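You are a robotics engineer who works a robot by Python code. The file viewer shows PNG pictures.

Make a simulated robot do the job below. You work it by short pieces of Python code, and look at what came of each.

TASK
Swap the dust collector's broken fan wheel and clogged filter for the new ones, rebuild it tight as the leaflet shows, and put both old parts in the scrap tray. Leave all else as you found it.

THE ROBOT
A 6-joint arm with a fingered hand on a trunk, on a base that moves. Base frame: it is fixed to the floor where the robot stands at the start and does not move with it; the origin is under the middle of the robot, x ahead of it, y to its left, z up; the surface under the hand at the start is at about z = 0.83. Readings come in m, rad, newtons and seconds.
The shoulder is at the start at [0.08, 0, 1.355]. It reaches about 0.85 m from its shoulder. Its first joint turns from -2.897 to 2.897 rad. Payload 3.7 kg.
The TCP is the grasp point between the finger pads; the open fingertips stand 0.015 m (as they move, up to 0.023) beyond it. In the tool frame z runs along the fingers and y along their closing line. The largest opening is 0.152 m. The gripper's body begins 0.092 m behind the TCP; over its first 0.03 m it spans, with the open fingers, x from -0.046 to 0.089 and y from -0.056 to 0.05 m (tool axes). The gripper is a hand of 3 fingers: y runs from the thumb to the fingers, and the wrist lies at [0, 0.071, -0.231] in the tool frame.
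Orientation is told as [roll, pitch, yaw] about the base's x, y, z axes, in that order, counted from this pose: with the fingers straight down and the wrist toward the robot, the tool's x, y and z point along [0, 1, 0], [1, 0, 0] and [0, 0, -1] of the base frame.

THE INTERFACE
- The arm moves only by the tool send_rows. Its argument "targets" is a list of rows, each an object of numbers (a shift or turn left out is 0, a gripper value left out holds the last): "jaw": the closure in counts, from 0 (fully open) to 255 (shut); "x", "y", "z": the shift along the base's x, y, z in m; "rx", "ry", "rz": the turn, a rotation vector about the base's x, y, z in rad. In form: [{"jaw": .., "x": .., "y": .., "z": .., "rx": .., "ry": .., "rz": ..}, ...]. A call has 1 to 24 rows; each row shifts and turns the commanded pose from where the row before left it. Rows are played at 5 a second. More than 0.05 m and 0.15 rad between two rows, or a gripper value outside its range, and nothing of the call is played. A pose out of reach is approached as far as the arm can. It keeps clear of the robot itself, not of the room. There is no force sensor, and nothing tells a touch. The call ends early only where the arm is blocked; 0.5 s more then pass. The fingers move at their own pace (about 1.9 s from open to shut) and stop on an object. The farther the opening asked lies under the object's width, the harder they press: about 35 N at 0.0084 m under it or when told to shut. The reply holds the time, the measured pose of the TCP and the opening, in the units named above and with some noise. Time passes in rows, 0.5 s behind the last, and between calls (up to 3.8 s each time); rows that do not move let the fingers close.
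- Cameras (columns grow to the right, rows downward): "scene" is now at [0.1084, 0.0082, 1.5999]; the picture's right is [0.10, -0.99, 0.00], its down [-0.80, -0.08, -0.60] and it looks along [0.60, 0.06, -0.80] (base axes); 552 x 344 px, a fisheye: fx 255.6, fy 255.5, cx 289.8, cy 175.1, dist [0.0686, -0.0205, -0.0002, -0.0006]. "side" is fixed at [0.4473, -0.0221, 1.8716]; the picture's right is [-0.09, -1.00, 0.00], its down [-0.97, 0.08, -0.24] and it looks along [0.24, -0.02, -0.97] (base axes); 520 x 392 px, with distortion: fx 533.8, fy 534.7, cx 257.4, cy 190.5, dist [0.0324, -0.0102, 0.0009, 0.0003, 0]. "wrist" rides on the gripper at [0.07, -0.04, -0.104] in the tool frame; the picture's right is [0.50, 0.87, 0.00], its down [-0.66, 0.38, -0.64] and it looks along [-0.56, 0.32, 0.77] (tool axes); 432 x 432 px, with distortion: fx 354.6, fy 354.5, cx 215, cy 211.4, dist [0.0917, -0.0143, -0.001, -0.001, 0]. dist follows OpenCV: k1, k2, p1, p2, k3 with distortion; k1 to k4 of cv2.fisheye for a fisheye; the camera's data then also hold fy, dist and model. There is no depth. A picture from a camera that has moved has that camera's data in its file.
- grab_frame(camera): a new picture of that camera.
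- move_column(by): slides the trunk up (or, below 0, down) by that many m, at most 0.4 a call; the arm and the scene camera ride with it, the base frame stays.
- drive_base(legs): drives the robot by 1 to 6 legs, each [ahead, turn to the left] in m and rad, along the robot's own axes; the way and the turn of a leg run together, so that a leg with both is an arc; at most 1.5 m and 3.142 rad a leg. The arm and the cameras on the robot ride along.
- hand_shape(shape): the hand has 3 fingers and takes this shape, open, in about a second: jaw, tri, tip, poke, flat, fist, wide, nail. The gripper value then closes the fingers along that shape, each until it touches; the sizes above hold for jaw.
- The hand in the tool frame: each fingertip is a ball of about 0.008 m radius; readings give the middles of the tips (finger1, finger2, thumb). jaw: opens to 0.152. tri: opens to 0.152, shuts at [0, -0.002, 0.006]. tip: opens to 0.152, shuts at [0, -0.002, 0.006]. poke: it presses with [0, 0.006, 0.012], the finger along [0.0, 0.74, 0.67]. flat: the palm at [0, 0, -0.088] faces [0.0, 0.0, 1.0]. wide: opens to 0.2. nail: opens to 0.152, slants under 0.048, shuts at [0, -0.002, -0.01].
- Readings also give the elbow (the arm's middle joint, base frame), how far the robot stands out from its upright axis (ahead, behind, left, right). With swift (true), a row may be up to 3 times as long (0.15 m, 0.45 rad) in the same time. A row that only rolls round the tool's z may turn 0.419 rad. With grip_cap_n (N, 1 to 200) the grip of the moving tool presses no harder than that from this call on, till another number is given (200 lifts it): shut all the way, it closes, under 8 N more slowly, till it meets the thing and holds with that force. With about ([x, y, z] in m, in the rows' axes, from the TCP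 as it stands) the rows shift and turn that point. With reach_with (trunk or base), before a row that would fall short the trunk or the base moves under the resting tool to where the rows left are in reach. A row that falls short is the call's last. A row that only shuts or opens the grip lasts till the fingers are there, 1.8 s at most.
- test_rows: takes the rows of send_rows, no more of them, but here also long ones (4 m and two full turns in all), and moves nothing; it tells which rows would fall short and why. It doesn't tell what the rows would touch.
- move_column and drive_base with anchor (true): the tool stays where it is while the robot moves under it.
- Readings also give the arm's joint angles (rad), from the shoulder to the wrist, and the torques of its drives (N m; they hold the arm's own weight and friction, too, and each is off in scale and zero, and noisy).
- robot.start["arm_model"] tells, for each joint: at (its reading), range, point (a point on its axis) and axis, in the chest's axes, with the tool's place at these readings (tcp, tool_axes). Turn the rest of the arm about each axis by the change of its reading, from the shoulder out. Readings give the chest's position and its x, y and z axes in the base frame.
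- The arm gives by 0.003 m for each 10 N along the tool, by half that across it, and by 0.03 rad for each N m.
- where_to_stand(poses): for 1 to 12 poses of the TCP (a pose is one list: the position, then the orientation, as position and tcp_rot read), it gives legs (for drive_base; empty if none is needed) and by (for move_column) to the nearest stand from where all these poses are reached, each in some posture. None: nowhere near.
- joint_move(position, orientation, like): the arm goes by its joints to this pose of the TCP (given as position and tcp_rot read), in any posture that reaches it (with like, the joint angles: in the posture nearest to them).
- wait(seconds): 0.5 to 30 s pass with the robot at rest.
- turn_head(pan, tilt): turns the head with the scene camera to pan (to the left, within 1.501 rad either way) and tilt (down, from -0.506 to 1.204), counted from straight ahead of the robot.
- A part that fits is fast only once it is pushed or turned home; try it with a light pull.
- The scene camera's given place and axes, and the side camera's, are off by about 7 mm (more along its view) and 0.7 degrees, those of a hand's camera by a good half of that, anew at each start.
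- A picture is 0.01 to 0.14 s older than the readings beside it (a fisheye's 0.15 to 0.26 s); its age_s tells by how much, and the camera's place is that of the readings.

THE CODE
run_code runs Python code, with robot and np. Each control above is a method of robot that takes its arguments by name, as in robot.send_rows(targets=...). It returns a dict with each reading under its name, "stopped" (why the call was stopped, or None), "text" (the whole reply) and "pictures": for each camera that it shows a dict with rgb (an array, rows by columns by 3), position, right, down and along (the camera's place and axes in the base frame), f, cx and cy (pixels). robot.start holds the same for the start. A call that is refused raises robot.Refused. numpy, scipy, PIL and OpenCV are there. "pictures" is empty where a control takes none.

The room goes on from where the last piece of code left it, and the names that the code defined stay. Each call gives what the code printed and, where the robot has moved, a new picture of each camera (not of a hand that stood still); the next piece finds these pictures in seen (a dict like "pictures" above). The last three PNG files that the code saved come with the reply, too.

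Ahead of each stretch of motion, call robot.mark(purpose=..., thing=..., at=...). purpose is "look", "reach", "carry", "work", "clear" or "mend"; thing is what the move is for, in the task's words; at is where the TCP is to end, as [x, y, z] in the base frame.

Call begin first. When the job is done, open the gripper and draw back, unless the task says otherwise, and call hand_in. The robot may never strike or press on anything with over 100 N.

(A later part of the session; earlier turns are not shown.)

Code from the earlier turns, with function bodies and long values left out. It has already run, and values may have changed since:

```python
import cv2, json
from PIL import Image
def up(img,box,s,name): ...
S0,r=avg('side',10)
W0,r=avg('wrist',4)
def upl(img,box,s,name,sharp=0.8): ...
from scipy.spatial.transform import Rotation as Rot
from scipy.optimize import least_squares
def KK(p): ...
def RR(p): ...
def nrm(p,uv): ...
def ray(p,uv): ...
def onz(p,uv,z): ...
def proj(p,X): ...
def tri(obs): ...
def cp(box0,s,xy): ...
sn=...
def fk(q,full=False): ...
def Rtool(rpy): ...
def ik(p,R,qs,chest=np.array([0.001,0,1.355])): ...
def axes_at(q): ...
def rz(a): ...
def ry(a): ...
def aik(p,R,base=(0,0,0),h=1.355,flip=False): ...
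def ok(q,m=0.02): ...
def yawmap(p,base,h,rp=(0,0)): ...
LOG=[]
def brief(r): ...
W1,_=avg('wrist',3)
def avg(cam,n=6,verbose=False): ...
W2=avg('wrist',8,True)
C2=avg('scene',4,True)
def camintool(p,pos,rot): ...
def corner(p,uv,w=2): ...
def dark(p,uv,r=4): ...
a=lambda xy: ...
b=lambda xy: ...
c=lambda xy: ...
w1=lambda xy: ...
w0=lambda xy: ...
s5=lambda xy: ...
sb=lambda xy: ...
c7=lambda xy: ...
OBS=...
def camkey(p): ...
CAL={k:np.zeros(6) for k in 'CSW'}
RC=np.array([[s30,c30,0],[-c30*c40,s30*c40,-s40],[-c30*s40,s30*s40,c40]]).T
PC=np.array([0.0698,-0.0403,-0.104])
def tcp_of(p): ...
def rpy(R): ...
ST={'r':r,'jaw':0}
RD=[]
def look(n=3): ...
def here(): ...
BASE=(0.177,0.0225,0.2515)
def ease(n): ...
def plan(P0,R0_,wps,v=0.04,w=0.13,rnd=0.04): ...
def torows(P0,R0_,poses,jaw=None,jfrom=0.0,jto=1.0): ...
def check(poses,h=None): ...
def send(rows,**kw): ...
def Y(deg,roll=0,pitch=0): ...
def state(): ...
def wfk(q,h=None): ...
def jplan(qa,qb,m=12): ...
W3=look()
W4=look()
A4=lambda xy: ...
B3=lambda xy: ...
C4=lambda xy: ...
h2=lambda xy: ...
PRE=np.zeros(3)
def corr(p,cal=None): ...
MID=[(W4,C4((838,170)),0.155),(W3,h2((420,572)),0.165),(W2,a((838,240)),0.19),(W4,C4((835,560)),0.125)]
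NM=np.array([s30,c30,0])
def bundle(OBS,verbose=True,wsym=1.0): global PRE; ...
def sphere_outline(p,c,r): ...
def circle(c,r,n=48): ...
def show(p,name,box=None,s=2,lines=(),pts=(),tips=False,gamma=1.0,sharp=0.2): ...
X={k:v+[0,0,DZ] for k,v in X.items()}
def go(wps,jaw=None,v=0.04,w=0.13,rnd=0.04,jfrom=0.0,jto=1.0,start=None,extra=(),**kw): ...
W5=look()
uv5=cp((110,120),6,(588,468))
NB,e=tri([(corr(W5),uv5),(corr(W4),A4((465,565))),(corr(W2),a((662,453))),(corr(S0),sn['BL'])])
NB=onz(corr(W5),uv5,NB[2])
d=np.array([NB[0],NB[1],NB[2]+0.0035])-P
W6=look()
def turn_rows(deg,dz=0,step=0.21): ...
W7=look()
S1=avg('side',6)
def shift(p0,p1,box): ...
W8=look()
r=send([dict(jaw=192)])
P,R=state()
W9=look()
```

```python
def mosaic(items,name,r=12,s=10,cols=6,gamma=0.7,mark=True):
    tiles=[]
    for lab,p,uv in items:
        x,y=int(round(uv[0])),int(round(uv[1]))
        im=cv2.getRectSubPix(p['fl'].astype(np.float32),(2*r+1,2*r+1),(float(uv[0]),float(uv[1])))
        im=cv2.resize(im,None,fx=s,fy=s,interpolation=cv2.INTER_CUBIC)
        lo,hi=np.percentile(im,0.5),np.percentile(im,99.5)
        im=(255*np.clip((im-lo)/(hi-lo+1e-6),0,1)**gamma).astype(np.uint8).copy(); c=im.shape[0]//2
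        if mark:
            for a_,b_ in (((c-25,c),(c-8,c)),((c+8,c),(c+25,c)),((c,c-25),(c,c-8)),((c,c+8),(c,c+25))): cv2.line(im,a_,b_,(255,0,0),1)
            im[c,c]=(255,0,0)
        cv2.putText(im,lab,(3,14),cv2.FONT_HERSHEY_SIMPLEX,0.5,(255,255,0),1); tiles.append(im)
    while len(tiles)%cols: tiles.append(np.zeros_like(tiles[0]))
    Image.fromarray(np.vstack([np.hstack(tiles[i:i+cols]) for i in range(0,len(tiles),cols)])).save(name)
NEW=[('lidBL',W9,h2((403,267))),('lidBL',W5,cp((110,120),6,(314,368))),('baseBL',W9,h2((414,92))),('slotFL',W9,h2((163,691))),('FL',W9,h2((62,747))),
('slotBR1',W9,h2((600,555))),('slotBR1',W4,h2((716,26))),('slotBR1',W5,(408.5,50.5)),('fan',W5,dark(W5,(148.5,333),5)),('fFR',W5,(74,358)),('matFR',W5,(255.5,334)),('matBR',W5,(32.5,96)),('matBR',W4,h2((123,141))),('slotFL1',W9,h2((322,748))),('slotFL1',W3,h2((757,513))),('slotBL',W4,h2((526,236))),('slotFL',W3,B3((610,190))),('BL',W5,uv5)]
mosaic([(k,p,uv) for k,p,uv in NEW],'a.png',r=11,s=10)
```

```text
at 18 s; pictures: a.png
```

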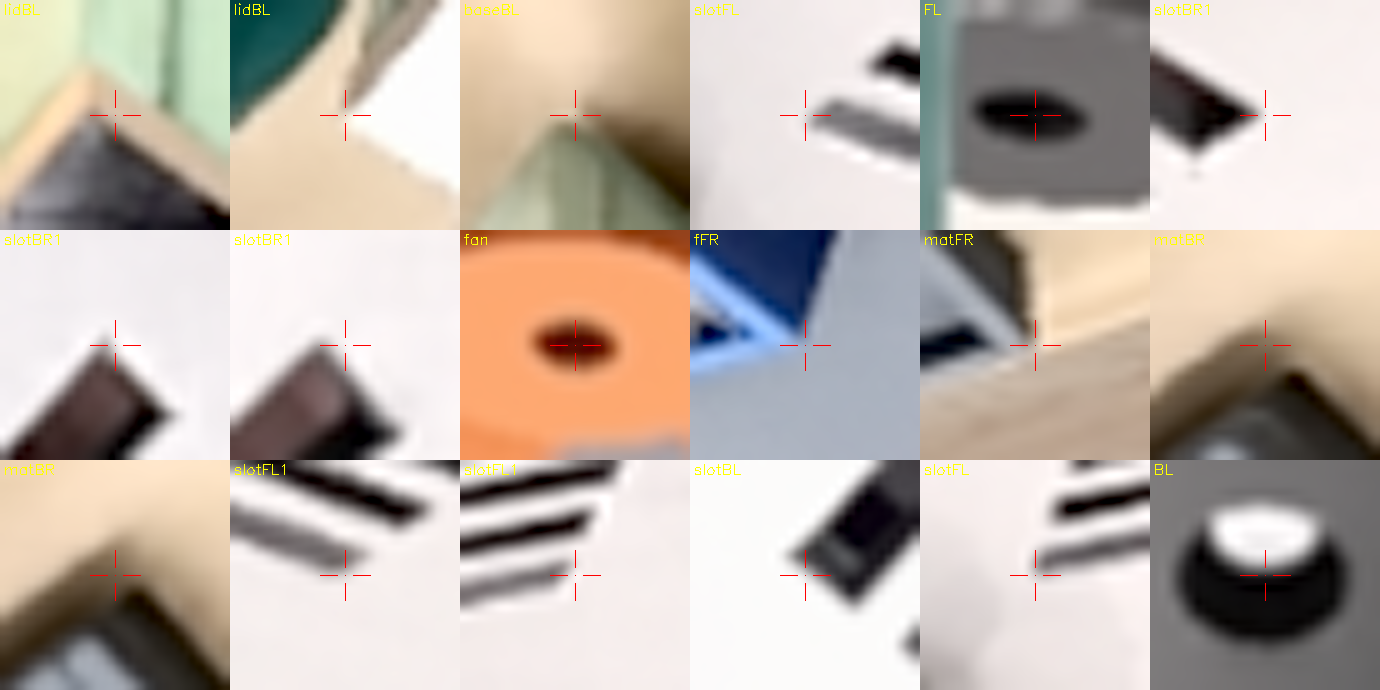

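```python
adj=[(-2.5,-.5),(-.2,-.3),None,(.3,.7),(-.5,.2),(-.3,0),(-1.2,-.5),(-2.4,-.5),(0,0),(-.5,0),(-.3,.3),None,None,(-.3,0),(-1,.8),(-1.7,-1.9),(0,-.1),(-.3,.2)]
for (k,p,uv),d in zip(NEW,adj):
    if d is None: continue
    OBS[k]=[o for o in OBS.get(k,[]) if o[0] is not p]+[(p,(uv[0]+d[0],uv[1]+d[1]))]
OBS['BLup']=[(W9,cp((170,150),12,(416,562)))]
MID+=[(W5,cp((110,120),6,(596,800)),0.15),(W5,(206.5,420),0.11)]
VW=[W0,W1,W2,W3,W4,W5,W9]
def bundle2(OBS,VW,cons,verbose=True,sp=0.0005,sr=0.0012):
    global PRE
    names=list(OBS); X0=np.array([X.get(k,X['BL']) if (k in X or len(OBS[k])<2) else tri([(corr(p),uv) for p,uv in OBS[k]])[0] for k in names])
    vid=lambda p:next((i for i,v in enumerate(VW) if v is p),-1)
    flat=[(i,camkey(p),np.array(p['position']),RR(p),nrm(p,uv)[0],p['f'],p.get('pre',False),vid(p)) for i,k in enumerate(names) for p,uv in OBS[k]]
    sig={'C':(0.007,0.012),'S':(0.007,0.012),'W':(0.004,0.007)}
    mid=[(np.r_[nrm(p,uv)[0],1]*d) for p,uv,d in MID]; nv=len(VW); o0=21+6*nv
    def f(x):
        cal={k:x[6*i:6*i+6] for i,k in enumerate('CSW')}; pre=x[18:21]; V=x[21:o0].reshape(-1,6); Xs=x[o0:].reshape(-1,3); out=[]
        dR={k:Rot.from_rotvec(cal[k][3:]).as_matrix() for k in cal}; Z=rz(pre[2]); VR=Rot.from_rotvec(V[:,3:]).as_matrix()
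        for i,k,o,R,n,ff,pr,v in flat:
            if v>=0: t=VW[v].get('P',o); o=t+V[v,:3]+VR[v]@(o-t); R=VR[v]@R
            if pr: o=Z@o+[pre[0],pre[1],0]; R=Z@R
            cc=(R.T@(Xs[i]-o)-cal[k][:3])@dR[k]
            out+=list((cc[:2]/cc[2]-n)*ff/0.45)
        for k in 'CSW': out+=list(cal[k][:3]/sig[k][0])+list(cal[k][3:]/sig[k][1])
        out+=list(pre/[0.005,0.005,0.008])+list((V/([sp]*3+[sr]*3)).ravel())
        for m in mid: out.append(NM@(PC+RC@(cal['W'][:3]+dR['W']@m))/0.0007)
        out+=list(cons(dict(zip(names,Xs)),cal))
        return np.array(out)
    s=least_squares(f,np.r_[CAL['C'],CAL['S'],CAL['W'],PRE,np.zeros(6*nv),X0.ravel()],loss='soft_l1',x_scale=0.005)
    for i,k in enumerate('CSW'): CAL[k]=s.x[6*i:6*i+6]
    PRE=s.x[18:21]; Xn=dict(zip(names,s.x[o0:].reshape(-1,3)))
    sd=np.sqrt(np.diag(np.linalg.inv(s.jac.T@s.jac)))
    for i,k in enumerate('CSW'): print(k,CAL[k],sd[6*i:6*i+6])
    print('W in tool',RC@CAL['W'][:3],'pre',PRE,'cost',s.cost,len(s.fun)); print(s.x[21:o0].reshape(-1,6))
    if verbose:
        j=0
        for i,k in enumerate(names):
            n=len(OBS[k]); print(k,Xn[k],sd[o0+3*i:o0+3+3*i],np.round(s.fun[j:j+2*n]*0.45,1).tolist()); j+=2*n
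    return Xn
def cons(Xs,cal):
    o=list((Xs['BLup']-Xs['BL']-[0,0,0.001])/[0.0002,0.0002,0.0004])
    o+=[(Xs[k][2]-Xs['BL'][2])/0.0003 for k in ('FL','FR','BR')]
    o+=[(Xs[k][2]-Xs['lidBL'][2])/0.0003 for k in ('lidFL','slotBL','slotFL','slotBR1','slotFL1')]
    return o
X=bundle2(OBS,VW,cons)
show(W9,'a.png',(110,110,320,290),5,lines=[circle(X['BLup'],0.0125)],tips=True,gamma=0.7)
```

```text
C [-0.0019 -0.002   0.006  -0.0093  0.0038  0.0022] [0.0044 0.0046 0.0035 0.0051 0.0049 0.0038]
S [ 0.0044  0.0003  0.0006  0.0047 -0.0058  0.0015] [0.0041 0.0041 0.0039 0.0042 0.0045 0.0029]
W [ 0.003  -0.0004  0.0001  0.0067 -0.0022 -0.0016] [0.0004 0.0016 0.0018 0.0015 0.0015 0.0021]
W in tool [0.0017 0.0024 0.0004] pre [-0.0007  0.0033 -0.0065] cost 29.91167583709417 248
[[ 0.0001 -0.0001  0.0003 -0.0012 -0.0001 -0.0002]
 [ 0.0001  0.0001  0.0004 -0.0003 -0.0006  0.    ]
 [-0.0003  0.0001 -0.0001  0.0001  0.0003  0.0003]
 [ 0.0002 -0.0001 -0.0007  0.0002 -0.0007  0.0004]
 [-0.      0.0001  0.0002  0.0001 -0.0001 -0.0001]
 [-0.0004 -0.0001  0.0002 -0.0001 -0.     -0.0005]
 [ 0.0002  0.     -0.0005  0.0003 -0.0002  0.0003]]
FL [0.581  0.1033 0.9591] [0.0007 0.0006 0.0023] [0.2, 0.0, 0.0, -0.1, -0.1, -0.1, -0.0, -0.2, -0.1, 0.2, 0.1, -0.2]
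BL [0.7321 0.186  0.9589] [0.0005 0.0004 0.0023] [-0.2, -0.2, 0.1, -0.1, 0.1, -0.2, 0.4, -0.2, -0.1, 0.2, -0.0, -0.3]
BR [0.8139 0.0359 0.9589] [0.0012 0.0011 0.0023] [-0.1, 0.1, -0.0, 0.1, 0.3, 0.4, 0.2, 0.4]
FR [ 0.6632 -0.0464  0.9589] [0.0011 0.0011 0.0023] [0.0, 0.3, 0.0, 0.2, 0.3, 0.6, -0.1, -0.0]
fan [0.5275 0.345  0.8616] [0.0005 0.0005 0.0024] [0.4, -0.1, -0.1, -0.1, 0.6, -0.1, 0.3, -0.0, 0.0, 0.5, 0.3, 0.1, 0.1, 0.2]
matFR [0.4496 0.2526 0.8415] [0.0006 0.0006 0.0024] [-0.6, 0.0, -0.1, 0.3, -0.5, -0.1, 0.1, -0.7, 0.0, -0.2, -0.4, 0.1]
matBR [0.7636 0.2997 0.8406] [0.001  0.0008 0.0026] [0.1, 0.1, -0.3, -0.2, 0.9, 0.7, -0.1, -0.1, 0.1, -0.2, -0.4, 0.0]
leafBL [0.8037 0.329  0.832 ] [0.0012 0.0009 0.0026] [-0.3, -0.2, -0.4, -0.1, 0.2, 0.2, 0.0, -0.0, 0.1, 0.5]
baseFL [0.5634 0.1083 0.8328] [0.0007 0.001  0.0025] [0.3, -0.2, -0.9, -0.2, 0.2, 0.4, -0.0, -0.1]
baseBL [0.7384 0.2022 0.8315] [0.0006 0.0008 0.0025] [-0.4, -0.1, 0.1, 0.1, -0.0, 0.1, -0.1, -0.1]
fFR [0.5056 0.4545 0.8527] [0.0006 0.0006 0.0024] [0.3, -0.0, -0.4, 0.2, -0.4, -0.3, -0.3, 0.0, -0.0, -0.4]
fBR [0.6452 0.4536 0.8526] [0.0007 0.0006 0.0024] [-0.0, 0.1, 0.3, 0.0, 0.0, 0.2, 0.1, -0.0]
fBL [0.6466 0.5917 0.8518] [0.0029 0.0008 0.0044] [0.2, -0.1, -0.3, 0.2]
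lidFL [0.563  0.1088 0.9455] [0.0007 0.0007 0.0023] [0.1, -0.0, -1.0, -0.1, -0.2, -0.6, 0.2, -0.2]
lidBL [0.7379 0.2045 0.9454] [0.0005 0.0004 0.0023] [-0.1, -0.2, -0.2, 0.3, 0.1, -0.1, 0.1, 0.5]
slotBL [0.7236 0.161  0.9453] [0.0006 0.0005 0.0023] [-0.1, 0.1, 0.3, 0.1, 0.1, 0.1]
slotFL [0.6079 0.0975 0.9454] [0.0006 0.0006 0.0023] [0.1, -0.3, 0.1, -0.2, -0.0, 0.1, -0.1, 0.0]
slotBR1 [0.7519 0.109  0.9455] [0.0006 0.0006 0.0024] [0.0, -0.3, 0.0, 0.0, 0.1, 0.0]
slotFL1 [0.6361 0.0457 0.9454] [0.0008 0.0011 0.0024] [0.1, 0.0, -0.2, 0.0]
BLup [0.7322 0.1861 0.9596] [0.0005 0.0004 0.0023] [-0.1, 0.2]
at 18 s; pictures: a.png
```

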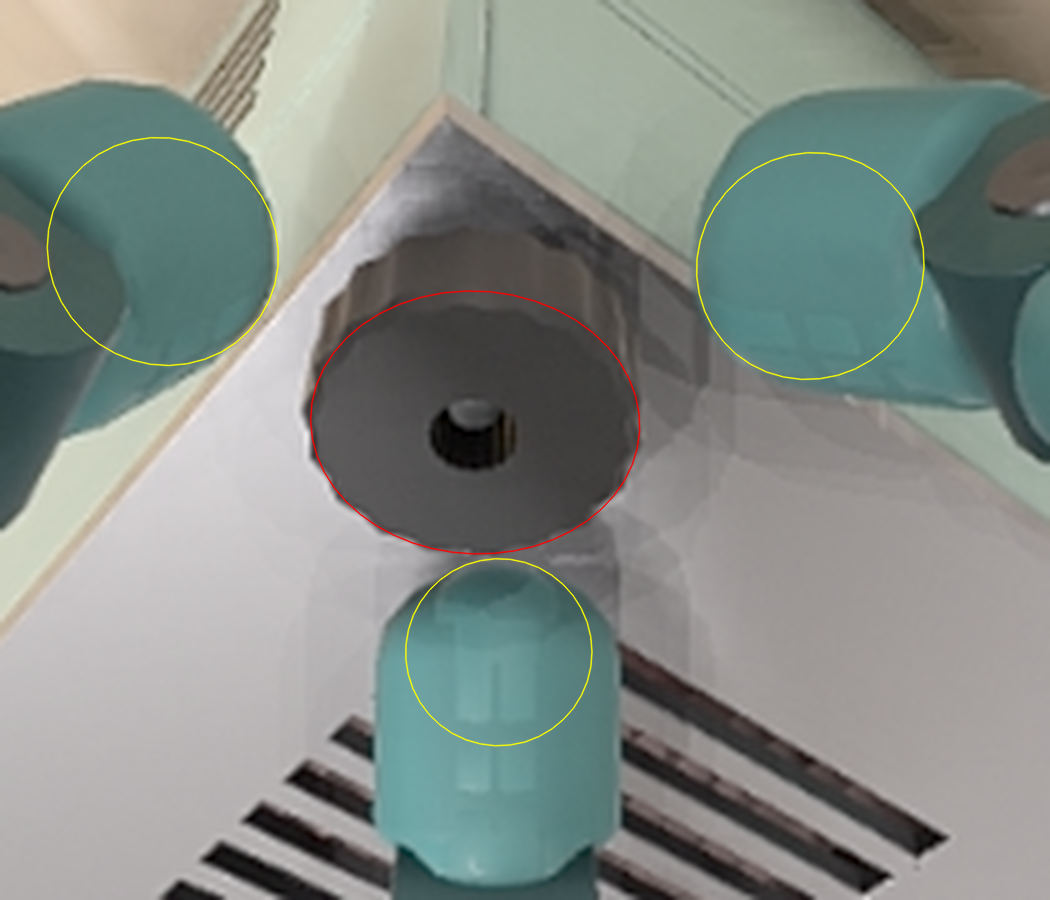

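```python
def shiftz(DZ):
    global X
    CAL['W'][:3]+=RC.T@np.array([0,0,-DZ])
    for k in 'CS': CAL[k][:3]+=RR(S0 if k=='S' else C2).T@np.array([0,0,DZ])
    X={k:v+[0,0,DZ] for k,v in X.items()}
shiftz(-0.0012)
def yrange(p,h,m=0.04,e=0.45):
    ys=[y for y in range(-215,-10) if (lambda q:ok(q,m) and q[3]>e and q[6]>0)(aik(np.array(p),Y(y),BASE,h))]
    if not ys: return None
    k=0
    while k+1<len(ys) and ys[k+1]==ys[k]+1: k+=1
    return ys[0],ys[k],ys[k]-ys[0]
for k in ('BL','FL','FR','BR'):
    print(k,[(h,yrange([*X[k][:2],0.965],h)) for h in (1.34,1.37,1.40,1.43,1.4645,1.478)])
def hole(p,guess,r=13):
    """centre of the bore in a nut's top face: fit the dark crescent's outer edge"""
    g=cv2.resize(cv2.getRectSubPix(p['fl'].mean(2).astype(np.float32),(2*r+1,2*r+1),(float(guess[0]),float(guess[1]))),None,fx=8,fy=8,interpolation=cv2.INTER_CUBIC)
    face=np.median(np.r_[g[-8:].ravel(),g[:,:8].ravel(),g[:,-8:].ravel()]); m=(g<(face+g.min())/2).astype(np.uint8)
    n,lab,st,cen=cv2.connectedComponentsWithStats(m); i=1+np.argmax(st[1:,4]); x,y,w,h=st[i,:4]
    T=lambda v,c:(v/8-0.5)-r+c
    return T(x+w/2,guess[0]),T(y+h,guess[1]),w/8
for p in (W5,W6,W8,W9): print(hole(p,(208,198)))
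```

```text
BL [(1.34, (-152, -79, 73)), (1.37, (-152, -71, 81)), (1.4, (-153, -61, 92)), (1.43, (-154, -47, 107)), (1.4645, (-155, -41, 114)), (1.478, (-155, -48, 107))]
FL [(1.34, (-156, -123, 33)), (1.37, (-157, -110, 47)), (1.4, (-158, -100, 58)), (1.43, (-159, -92, 67)), (1.4645, (-160, -82, 78)), (1.478, (-161, -79, 82))]
FR [(1.34, (-179, -128, 51)), (1.37, (-180, -119, 61)), (1.4, (-181, -111, 70)), (1.43, (-182, -103, 79)), (1.4645, (-183, -93, 90)), (1.478, (-183, -88, 95))]
BR [(1.34, (-170, -72, 98)), (1.37, (-171, -79, 92)), (1.4, (-171, -88, 83)), (1.43, (-172, -97, 75)), (1.4645, (-173, -110, 63)), (1.478, (-173, -116, 57))]
(np.float64(207.4375), np.float64(204.75), np.float64(17.125))
(np.float64(209.6875), np.float64(206.125), np.float64(17.125))
(np.float64(210.125), np.float64(207.375), np.float64(16.75))
(np.float64(204.0625), np.float64(203.625), np.float64(16.875))
at 18 s; pictures: none, as the robot has not moved
```

```python
def yawof(R): 
    y=np.degrees(rpy(R)[2]); return y-360 if y>90 else y
def back_rows(P,R,pos,y0,step=0.36):
    rv=Rot.from_matrix(Y(y0)@R.T).as_rotvec(); d=np.array(pos)-P
    n=int(np.ceil(abs(rv[2])/step))+1; w=np.ones(n); w[0]=w[-1]=0.5; w/=w.sum()
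    # shift and lean go in the first row (small), the rest are pure rolls
    rows=[dict(rz=float(rv[2]*x)) for x in w]
    lean=Rot.from_matrix(Y(yawof(R))@R.T).as_rotvec()
    first=dict(x=float(d[0]),y=float(d[1]),z=float(d[2]),rx=float(lean[0]),ry=float(lean[1]),rz=float(np.clip(rows[0]['rz'],-0.14,0.14)))
    rest=np.radians(y0-yawof(R))-first['rz']; w=w[1:]/w[1:].sum()
    return [first]+[dict(rz=float(rest*x)) for x in w]
NB=X['BL'].copy()
P,R=here()
rows=back_rows(P,R,(NB[0],NB[1],0.9608),-151); print(rows)
send(rows); state(); Wa=look(2)
r=send([dict(jaw=240)]); state(); print(r['fingertips'],r['joint torques']); Wb=look(2)
r=send(turn_rows(104,0.0009)); state(); print(r['fingertips'],r['joint torques']); Wc=look(2)
r=send([dict(jaw=192)]); state(); Wd=look(2)
mosaic([(k,p,(209,196)) for k,p in zip('abcd',(Wa,Wb,Wc,Wd))],'a.png',r=55,s=6,cols=2,gamma=0.6)
```

```text
[{'x': -0.0015716470802698002, 'y': -0.00014025070239062631, 'z': -0.0031322399610074214, 'rx': 0.0008631101951858462, 'ry': -0.0021629894206386265, 'rz': -0.14}, {'rz': -0.34930523061165997}, {'rz': -0.34930523061165997}, {'rz': -0.34930523061165997}, {'rz': -0.34930523061165997}, {'rz': -0.17465261530582998}]
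t 19.6 P [0.7336 0.1864 0.9601] rpy [  -0.05    0.42 -151.5 ] read [0.7347, 0.186, 0.9624] gap 0.0368 h 1.4642 q [-0.005, 0.408, 0.0, 1.398, 0.173, -1.122, 2.88]
t 20.7 P [0.7337 0.1863 0.9603] rpy [  -0.28    0.16 -151.51] read [0.7344, 0.186, 0.961] gap 0.0214 h 1.4641 q [-0.003, 0.41, 0.0, 1.395, 0.176, -1.124, 2.882]
[[0.0143, 0.0086, 0.005], [-0.0184, 0.0094, 0.0076], [0.0002, -0.0168, 0.0057]] [-0.06, 9.66, -0.06, 3.62, 0.16, 0.18, -0.13]
t 23.2 P [0.7293 0.187  0.9601] rpy [ -0.09   0.45 -46.85] read [0.7296, 0.1874, 0.9603] gap 0.0211 h 1.4646 q [0.079, 0.857, 0.0, 0.553, 0.593, -1.803, 1.012]
[[0.0143, 0.0086, 0.005], [-0.0132, 0.0082, 0.0053], [0.0001, -0.0089, 0.0017]] [3.26, 16.89, 0.06, 5.09, -0.76, 0.97, -0.18]
t 24.7 P [0.7328 0.1854 0.9605] rpy [  0.25   0.26 -46.95] read [0.7329, 0.1849, 0.9615] gap 0.0383 h 1.4634 q [0.082, 0.862, 0.0, 0.546, 0.588, -1.796, 1.007]
at 25 s; pictures: scene, wrist, side, a.png
```

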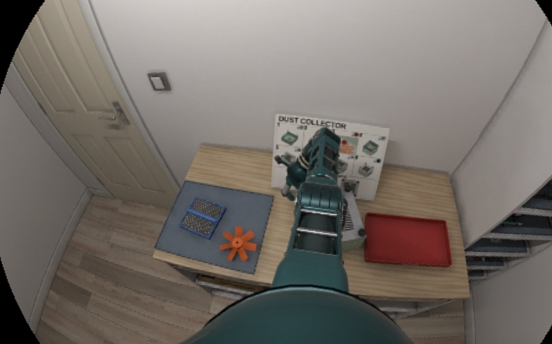

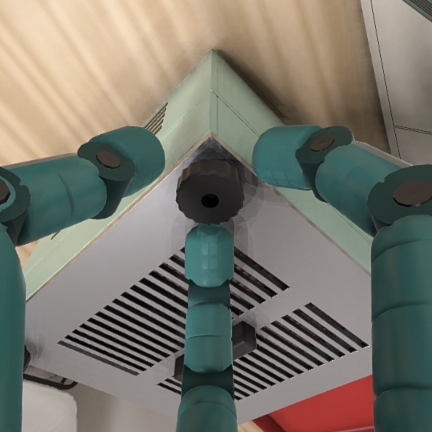

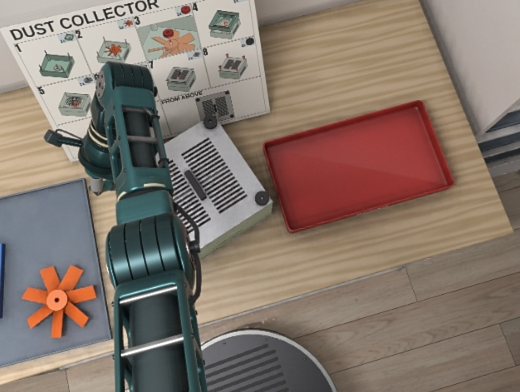

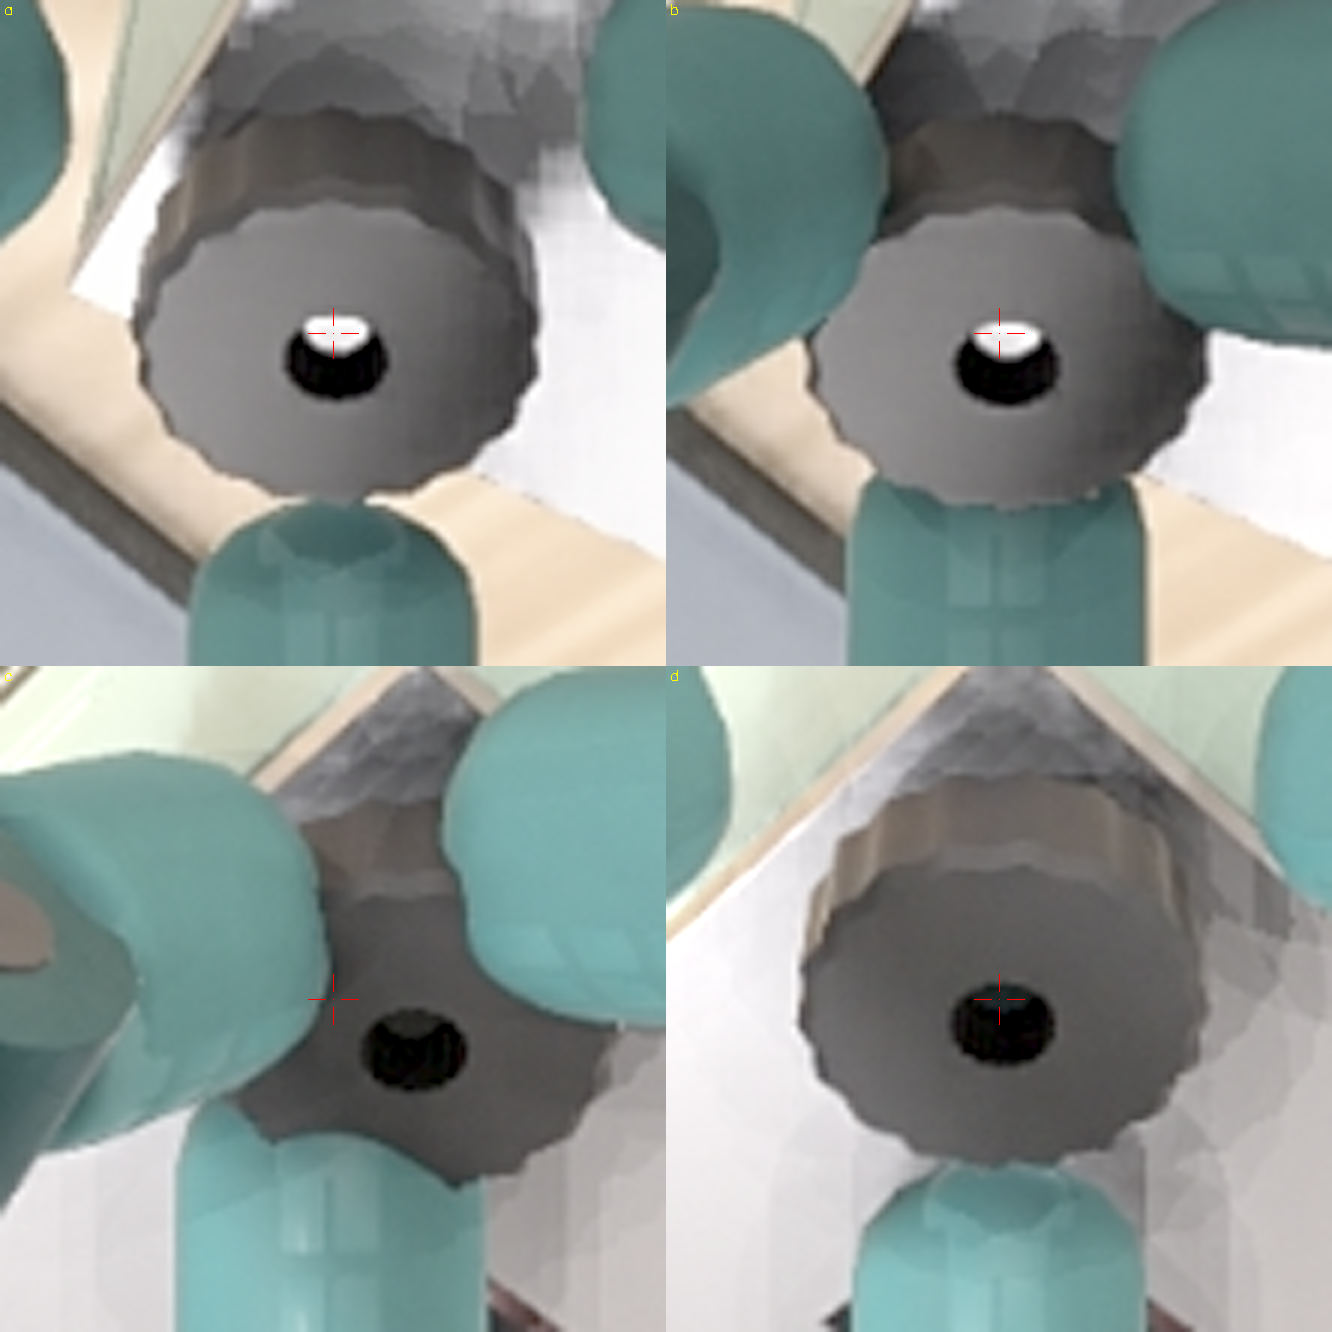

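```python
keysA=['fan','lidBL','matFR','fFR','slotBR1']; keysD=['lidBL','slotFL','slotBR1','slotFL1','baseBL']
itA=[(k,Wa,proj(corr(Wa),X[k])) for k in keysA]+[(k,Wd,proj(corr(Wd),X[k])) for k in keysD]
mosaic(itA,'a.png',r=12,s=10,cols=5)
show(Wd,'b.png',(120,120,300,300),6,tips=True,gamma=0.5)
print([np.round(i[2],1) for i in itA])
```

```text
[array([186.8, 339.7]), array([166. , 190.2]), array([296.6, 333.3]), array([120.8, 368.6]), array([401.9,  16.9]), array([205.9, 133.1]), array([ 54.8, 343.4]), array([287.9, 286.4]), array([134.8, 376.1]), array([212.2,  48.6])]
at 25 s; pictures: a.png, b.png
```

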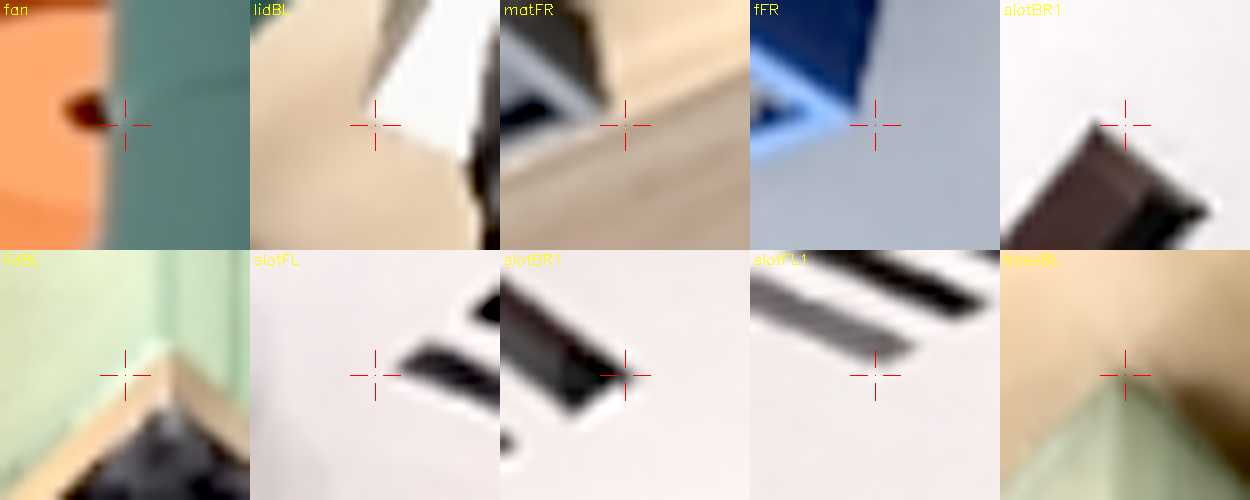

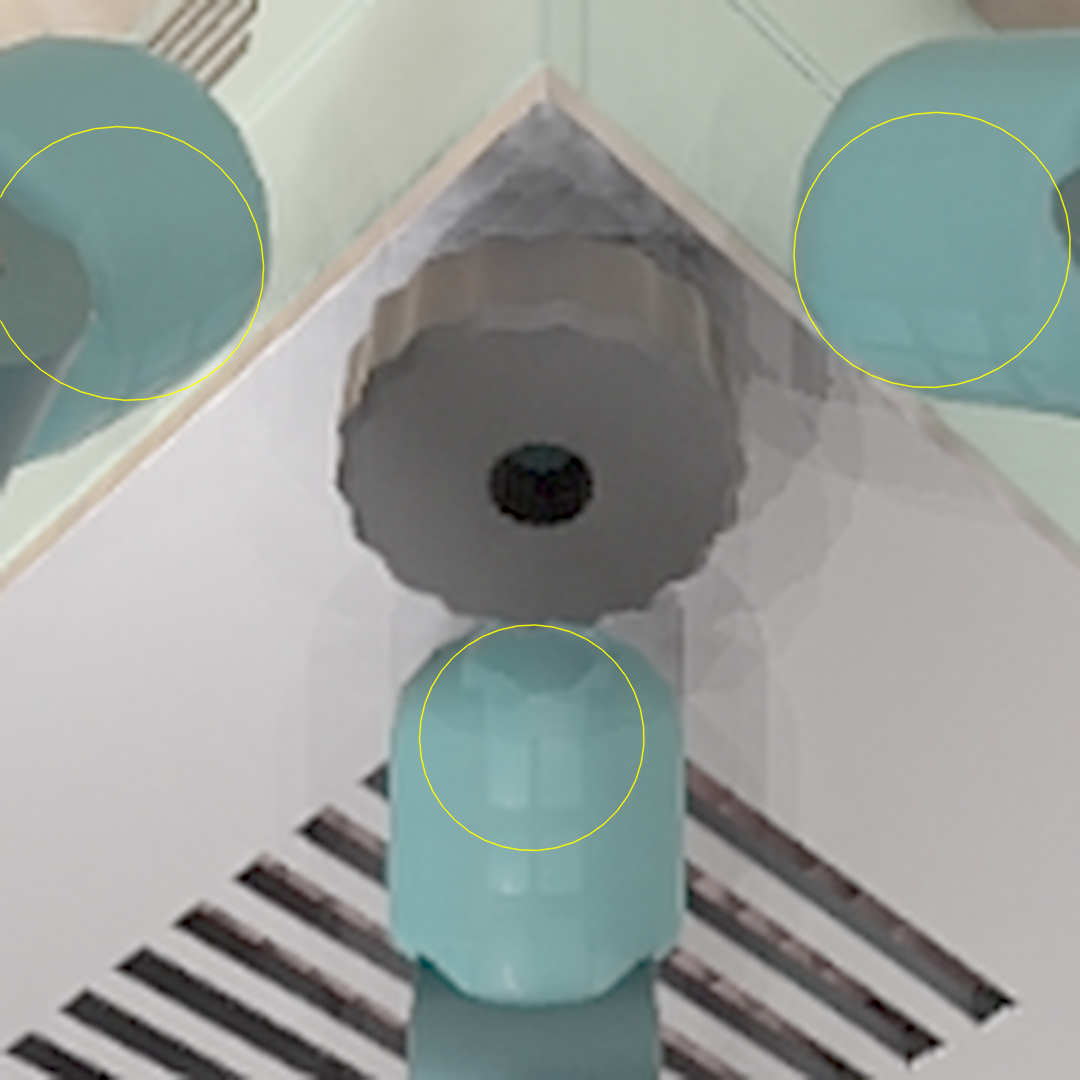

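```python
def moved(p,d):
    q=dict(p); Rd=Rot.from_rotvec(d[3:]).as_matrix(); q['position']=p['P']+d[:3]+Rd@(p['position']-p['P']); M=Rd@RR(p); q['right'],q['down'],q['along']=M.T
    q['P']=p['P']+d[:3]; q['R']=Rd@p['R']; return q
def pnp(p,pairs,sp=0.001,sr=0.003,px=0.4):
    Xs=np.array([a for a,b in pairs]); U=np.array([b for a,b in pairs])
    f=lambda d:np.r_[((proj(corr(moved(p,d)),Xs)-U)/px).ravel(),d[:3]/sp,d[3:]/sr]
    s=least_squares(f,np.zeros(6),x_scale=0.001,loss='soft_l1'); q=moved(p,s.x)
    print('d',s.x,'P',q['P'],'rpy',np.degrees(rpy(q['R'])).round(2),'res',np.round(s.fun[:-6]*px,1)); return q
offs=[(-2.8,-1.3),(-1.3,-1.3),(-1.3,-1),(-1.5,-.7),(-2.8,-.5),(4.5,2.5),(2,-1),(1,.3),(.5,-.8)]
prs=[(X[k],uv+np.array(o)) for (k,p,uv),o in zip(itA,offs)]
Wa2=pnp(Wa,prs[:5]); Wd2=pnp(Wd,prs[5:])
def on_axis(p,uv,xy):
    pc=corr(p); d=ray(pc,uv)[0]; o=pc['position']; t=((np.array(xy[:2])-o[:2])@d[:2])/(d[:2]@d[:2]); return o+t*d
print(on_axis(Wa2,(209.5,199.7),NB),on_axis(Wd2,(209.7,200.2),NB),NB)
# where the tool axis runs in the wrist picture
def toolpx(pt): return proj(corr(Wd),Wd['P']+Wd['R']@np.array(pt))
for z in (-0.004,-0.002,0,0.002,0.004,0.006): print(z,toolpx((0,0,z)))
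```

```text
d [-0.0004 -0.0004  0.0007 -0.0012  0.0018  0.0028] P [0.7332 0.1859 0.9608] rpy [  -0.04    0.3  -151.34] res [ 1.4  0.4 -0.1 -0.1 -0.3  0.1  0.1 -0.2  0.1  0. ]
d [-0.0009  0.0018  0.001  -0.0008 -0.0001  0.0073] P [0.7319 0.1871 0.9615] rpy [  0.22   0.22 -46.54] res [-0.2 -0.2 -0.1  0.   0.   0.2  0.4 -0.1]
[0.732  0.1859 0.9574] [0.7322 0.186  0.9584] [0.7321 0.186  0.9577]
-0.004 [207.5246 210.0696]
-0.002 [207.6287 206.5783]
0 [207.7302 203.1691]
0.002 [207.8291 199.839 ]
0.004 [207.9256 196.5849]
0.006 [208.0198 193.4043]
at 25 s; pictures: none, as the robot has not moved
```

```python
def roll_rows(deg,step=0.36,d=(0,0,0)):
    a=np.radians(deg); rows=[]
    if np.any(d):
        f=float(np.sign(a)*0.14); rows.append(dict(x=float(d[0]),y=float(d[1]),z=float(d[2]),rz=f)); a-=f
        n=int(np.ceil(abs(a)/step+0.5)); w=np.ones(n); w[-1]=0.5
    else:
        n=int(np.ceil(abs(a)/step))+1; w=np.ones(n); w[0]=w[-1]=0.5
    w/=w.sum(); return rows+[dict(rz=float(a*x)) for x in w]
def rad(r): 
    t=np.array(r['fingertips']); return np.hypot(t[:,0],t[:,1]).round(4),t[:,2]
send(roll_rows(-104,d=(-0.0005,-0.0003,-0.0022))); state(); Wa=look(2)
r=send([dict(jaw=240)],grip_cap_n=8); state(); print(rad(r),r['joint torques']); Wb=look(2)
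r=send(turn_rows(100,0.0003)); state(); print(rad(r),r['joint torques']); Wc=look(2)
r=send([dict(jaw=192)]); state(); print(r['joint torques']); Wd=look(2)
mosaic([(k,p,(209,196)) for k,p in zip('abcd',(Wa,Wb,Wc,Wd))],'a.png',r=55,s=6,cols=2,gamma=0.6)
S1=avg('side',4); print(shift(S0,S1,(250,187,274,211)),shift(S0,S1,(205,140,245,215)))
```

```text
t 26.6 P [0.7342 0.1847 0.9609] rpy [   0.11    0.4  -151.06] read [0.7341, 0.1843, 0.9605] gap 0.0388 h 1.4633 q [-0.005, 0.408, 0.0, 1.396, 0.176, -1.121, 2.871]
t 27.5 P [0.7332 0.1855 0.96  ] rpy [   0.09    0.29 -150.97] read [0.7342, 0.1862, 0.96] gap 0.025 h 1.4633 q [-0.005, 0.407, 0.0, 1.396, 0.176, -1.121, 2.871]
(array([0.0179, 0.0196, 0.0182]), array([0.0047, 0.0057, 0.0043])) [-0.14, 9.4, -0.31, 3.61, 0.24, 0.46, -0.06]
t 30.0 P [0.7303 0.1858 0.9596] rpy [  0.34   0.21 -51.13] read [0.7315, 0.1843, 0.9603] gap 0.025 h 1.4637 q [0.086, 0.819, 0.0, 0.63, 0.616, -1.792, 1.087]
(array([0.0206, 0.0179, 0.0153]), array([0.0048, 0.0044, 0.0044])) [-0.88, 13.33, -0.15, 3.22, 0.3, 0.93, -0.43]
t 31.5 P [0.7321 0.1858 0.9605] rpy [  0.24   0.06 -51.07] read [0.7336, 0.1853, 0.961] gap 0.0374 h 1.4644 q [0.084, 0.827, 0.0, 0.618, 0.614, -1.785, 1.084]
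[-0.06, 12.14, -0.39, 2.77, -0.01, -0.15, 0.09]
(array([0.54, 0.14]), 0.991) (array([ 0.69, -0.14]), 0.971)
at 31 s; pictures: scene, wrist, side, a.png
```

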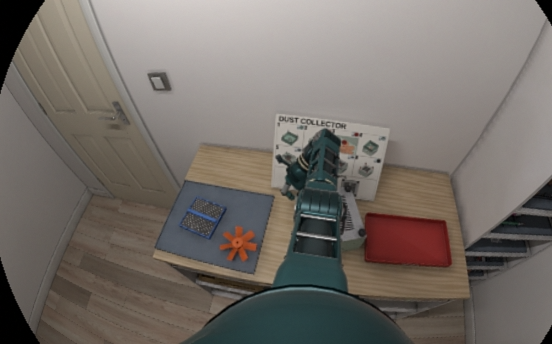

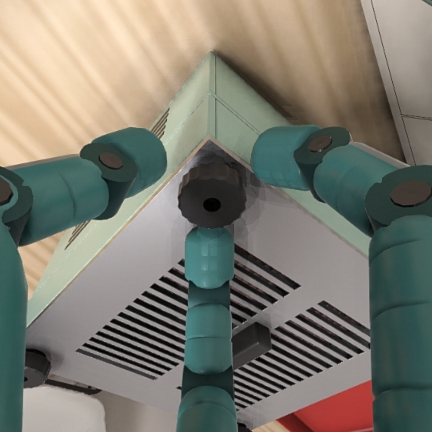

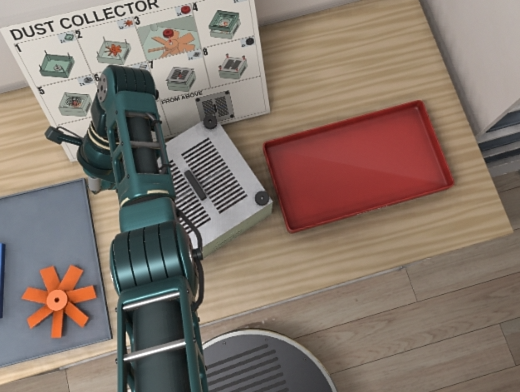

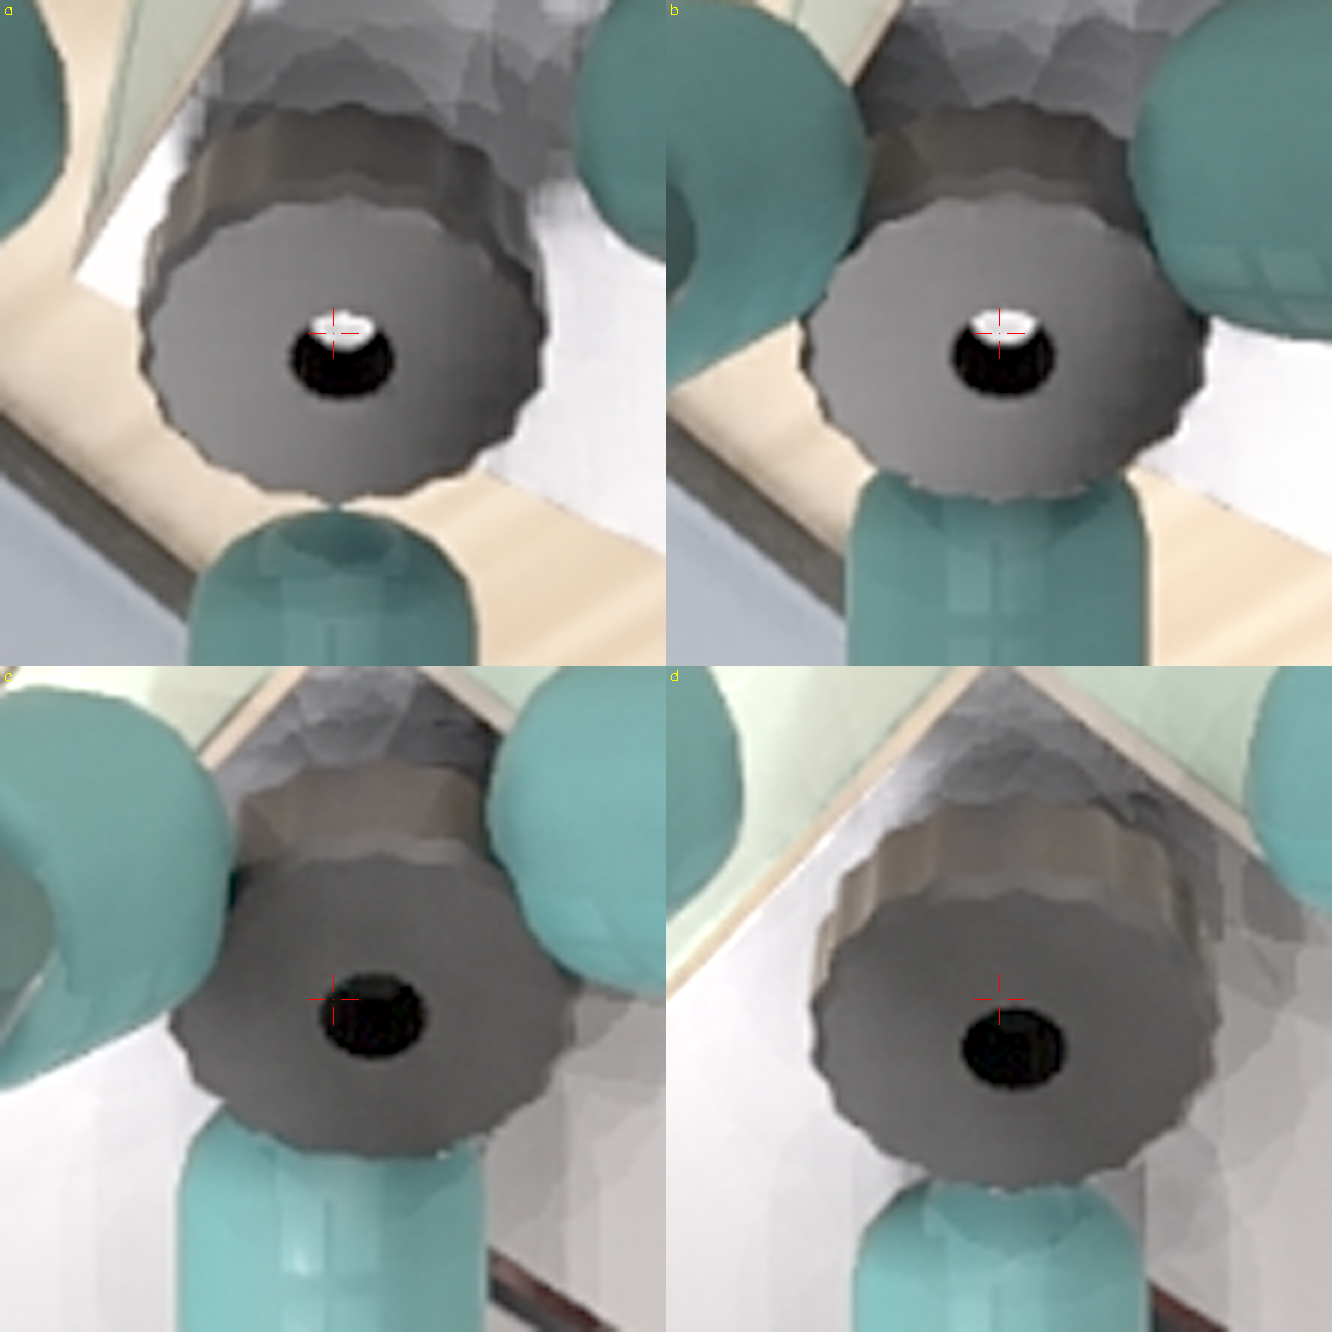

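```python
print(len(LOG))
Wd=look(12)
def holec(p,g=(209,200)):
    # ellipse of the dark bore: scan from outside
    G=cv2.GaussianBlur(p['fl'].mean(2).astype(np.float32),(0,0),0.5)
    a=np.linspace(0,2*np.pi,48,endpoint=False); c=np.array(g,float)
    best=None
    for dx in np.arange(-16,16.1,1):
      for dy in np.arange(-12,12.1,1):
        pass
    from scipy.ndimage import map_coordinates as mc
    low=(np.sin(a)>-0.45)
    def score(c,s=1.0):
        i=mc(G,[c[1]+5.6*s*np.sin(a[low]),c[0]+7.0*s*np.cos(a[low])],order=1); o=mc(G,[c[1]+8.2*s*np.sin(a[low]),c[0]+9.8*s*np.cos(a[low])],order=1)
        return np.mean(np.log(o+5)-np.log(i+5))-0.5*np.std(np.log(o+5)-np.log(i+5))
    cs=[(score(c+[dx,dy]),dx,dy) for dx in range(-16,17) for dy in range(-12,13)]
    _,dx,dy=max(cs); c=c+[dx,dy]
    # refine on edge points
    for it in range(3):
        rr=np.arange(0.6,1.45,0.02); E=[]
        for t in a[low]:
            v=mc(G,[c[1]+6.9*rr*np.sin(t),c[0]+8.4*rr*np.cos(t)],order=1); m=(v[:8].min()+v[-6:].mean())/2
            k=np.where(v<m)[0]
            if len(k) and k[-1]<len(rr)-1: k=k[-1]; u=rr[k]+0.02*(m-v[k])/(v[k+1]-v[k]+1e-9); E.append((c[0]+8.4*u*np.cos(t),c[1]+6.9*u*np.sin(t)))
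        E=np.array(E); s=least_squares(lambda x:(np.hypot((E[:,0]-x[0])/8.4,(E[:,1]-x[1])/6.6)-x[2])*8,[c[0],c[1],1],loss='soft_l1',f_scale=0.3); c=s.x[:2]
    return c,s.x[2]
its=[]
for i,p in enumerate(LOG[2:]):
    c,s=holec(p); its.append(('%d y%d'%(i+2,yawof(p['R'])),p,c)); print(i+2,round(yawof(p['R'])),c.round(2),round(s,3),p['gap'])
def mos2(items,name,r=11,s=10,cols=6):
    tiles=[]
    for lab,p,uv in items:
        im=cv2.getRectSubPix(p['fl'].astype(np.float32),(2*r+1,2*r+1),(float(uv[0]),float(uv[1])))
        im=cv2.resize(im,None,fx=s,fy=s,interpolation=cv2.INTER_CUBIC); im=np.log(np.clip(im,0,255)+6)
        lo,hi=np.percentile(im,0.5),np.percentile(im,99.5); im=(255*np.clip((im-lo)/(hi-lo),0,1)).astype(np.uint8).copy(); c=im.shape[0]//2
        cv2.line(im,(0,c),(25,c),(255,0,0)); cv2.line(im,(2*c-25,c),(2*c,c),(255,0,0)); im[c,c]=(255,0,0)
        cv2.putText(im,lab,(3,14),cv2.FONT_HERSHEY_SIMPLEX,0.5,(255,255,0),1); tiles.append(im)
    while len(tiles)%cols: tiles.append(np.zeros_like(tiles[0]))
    Image.fromarray(np.vstack([np.hstack(tiles[i:i+cols]) for i in range(0,len(tiles),cols)])).save(name)
mos2(its,'a.png')
mosaic([(str(i),LOG[i],(209,170)) for i in (6,10,14,15)],'b.png',r=60,s=5,cols=2,gamma=0.6)
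```

```text
15
2 -143 [207.36 197.91] 1.024 0.0395
3 -143 [209.59 199.22] 1.02 0.0211
4 -53 [209.94 200.74] 1.014 0.02
5 -53 [210.07 200.72] 1.013 0.02
6 -53 [204.02 196.95] 1.012 0.0372
7 -151 [209.5  200.58] 1.037 0.0368
8 -152 [210.24 201.46] 1.047 0.0214
9 -47 [222.63 204.67] 1.05 0.0211
10 -47 [209.66 200.46] 1.046 0.0383
11 -151 [210.54 200.38] 1.051 0.0388
12 -151 [209.72 200.02] 1.052 0.025
13 -51 [215.78 199.1 ] 1.064 0.025
14 -51 [211.55 204.39] 1.055 0.0374
15 -51 [211.54 204.41] 1.052 0.0374
at 31 s; pictures: a.png, b.png
```

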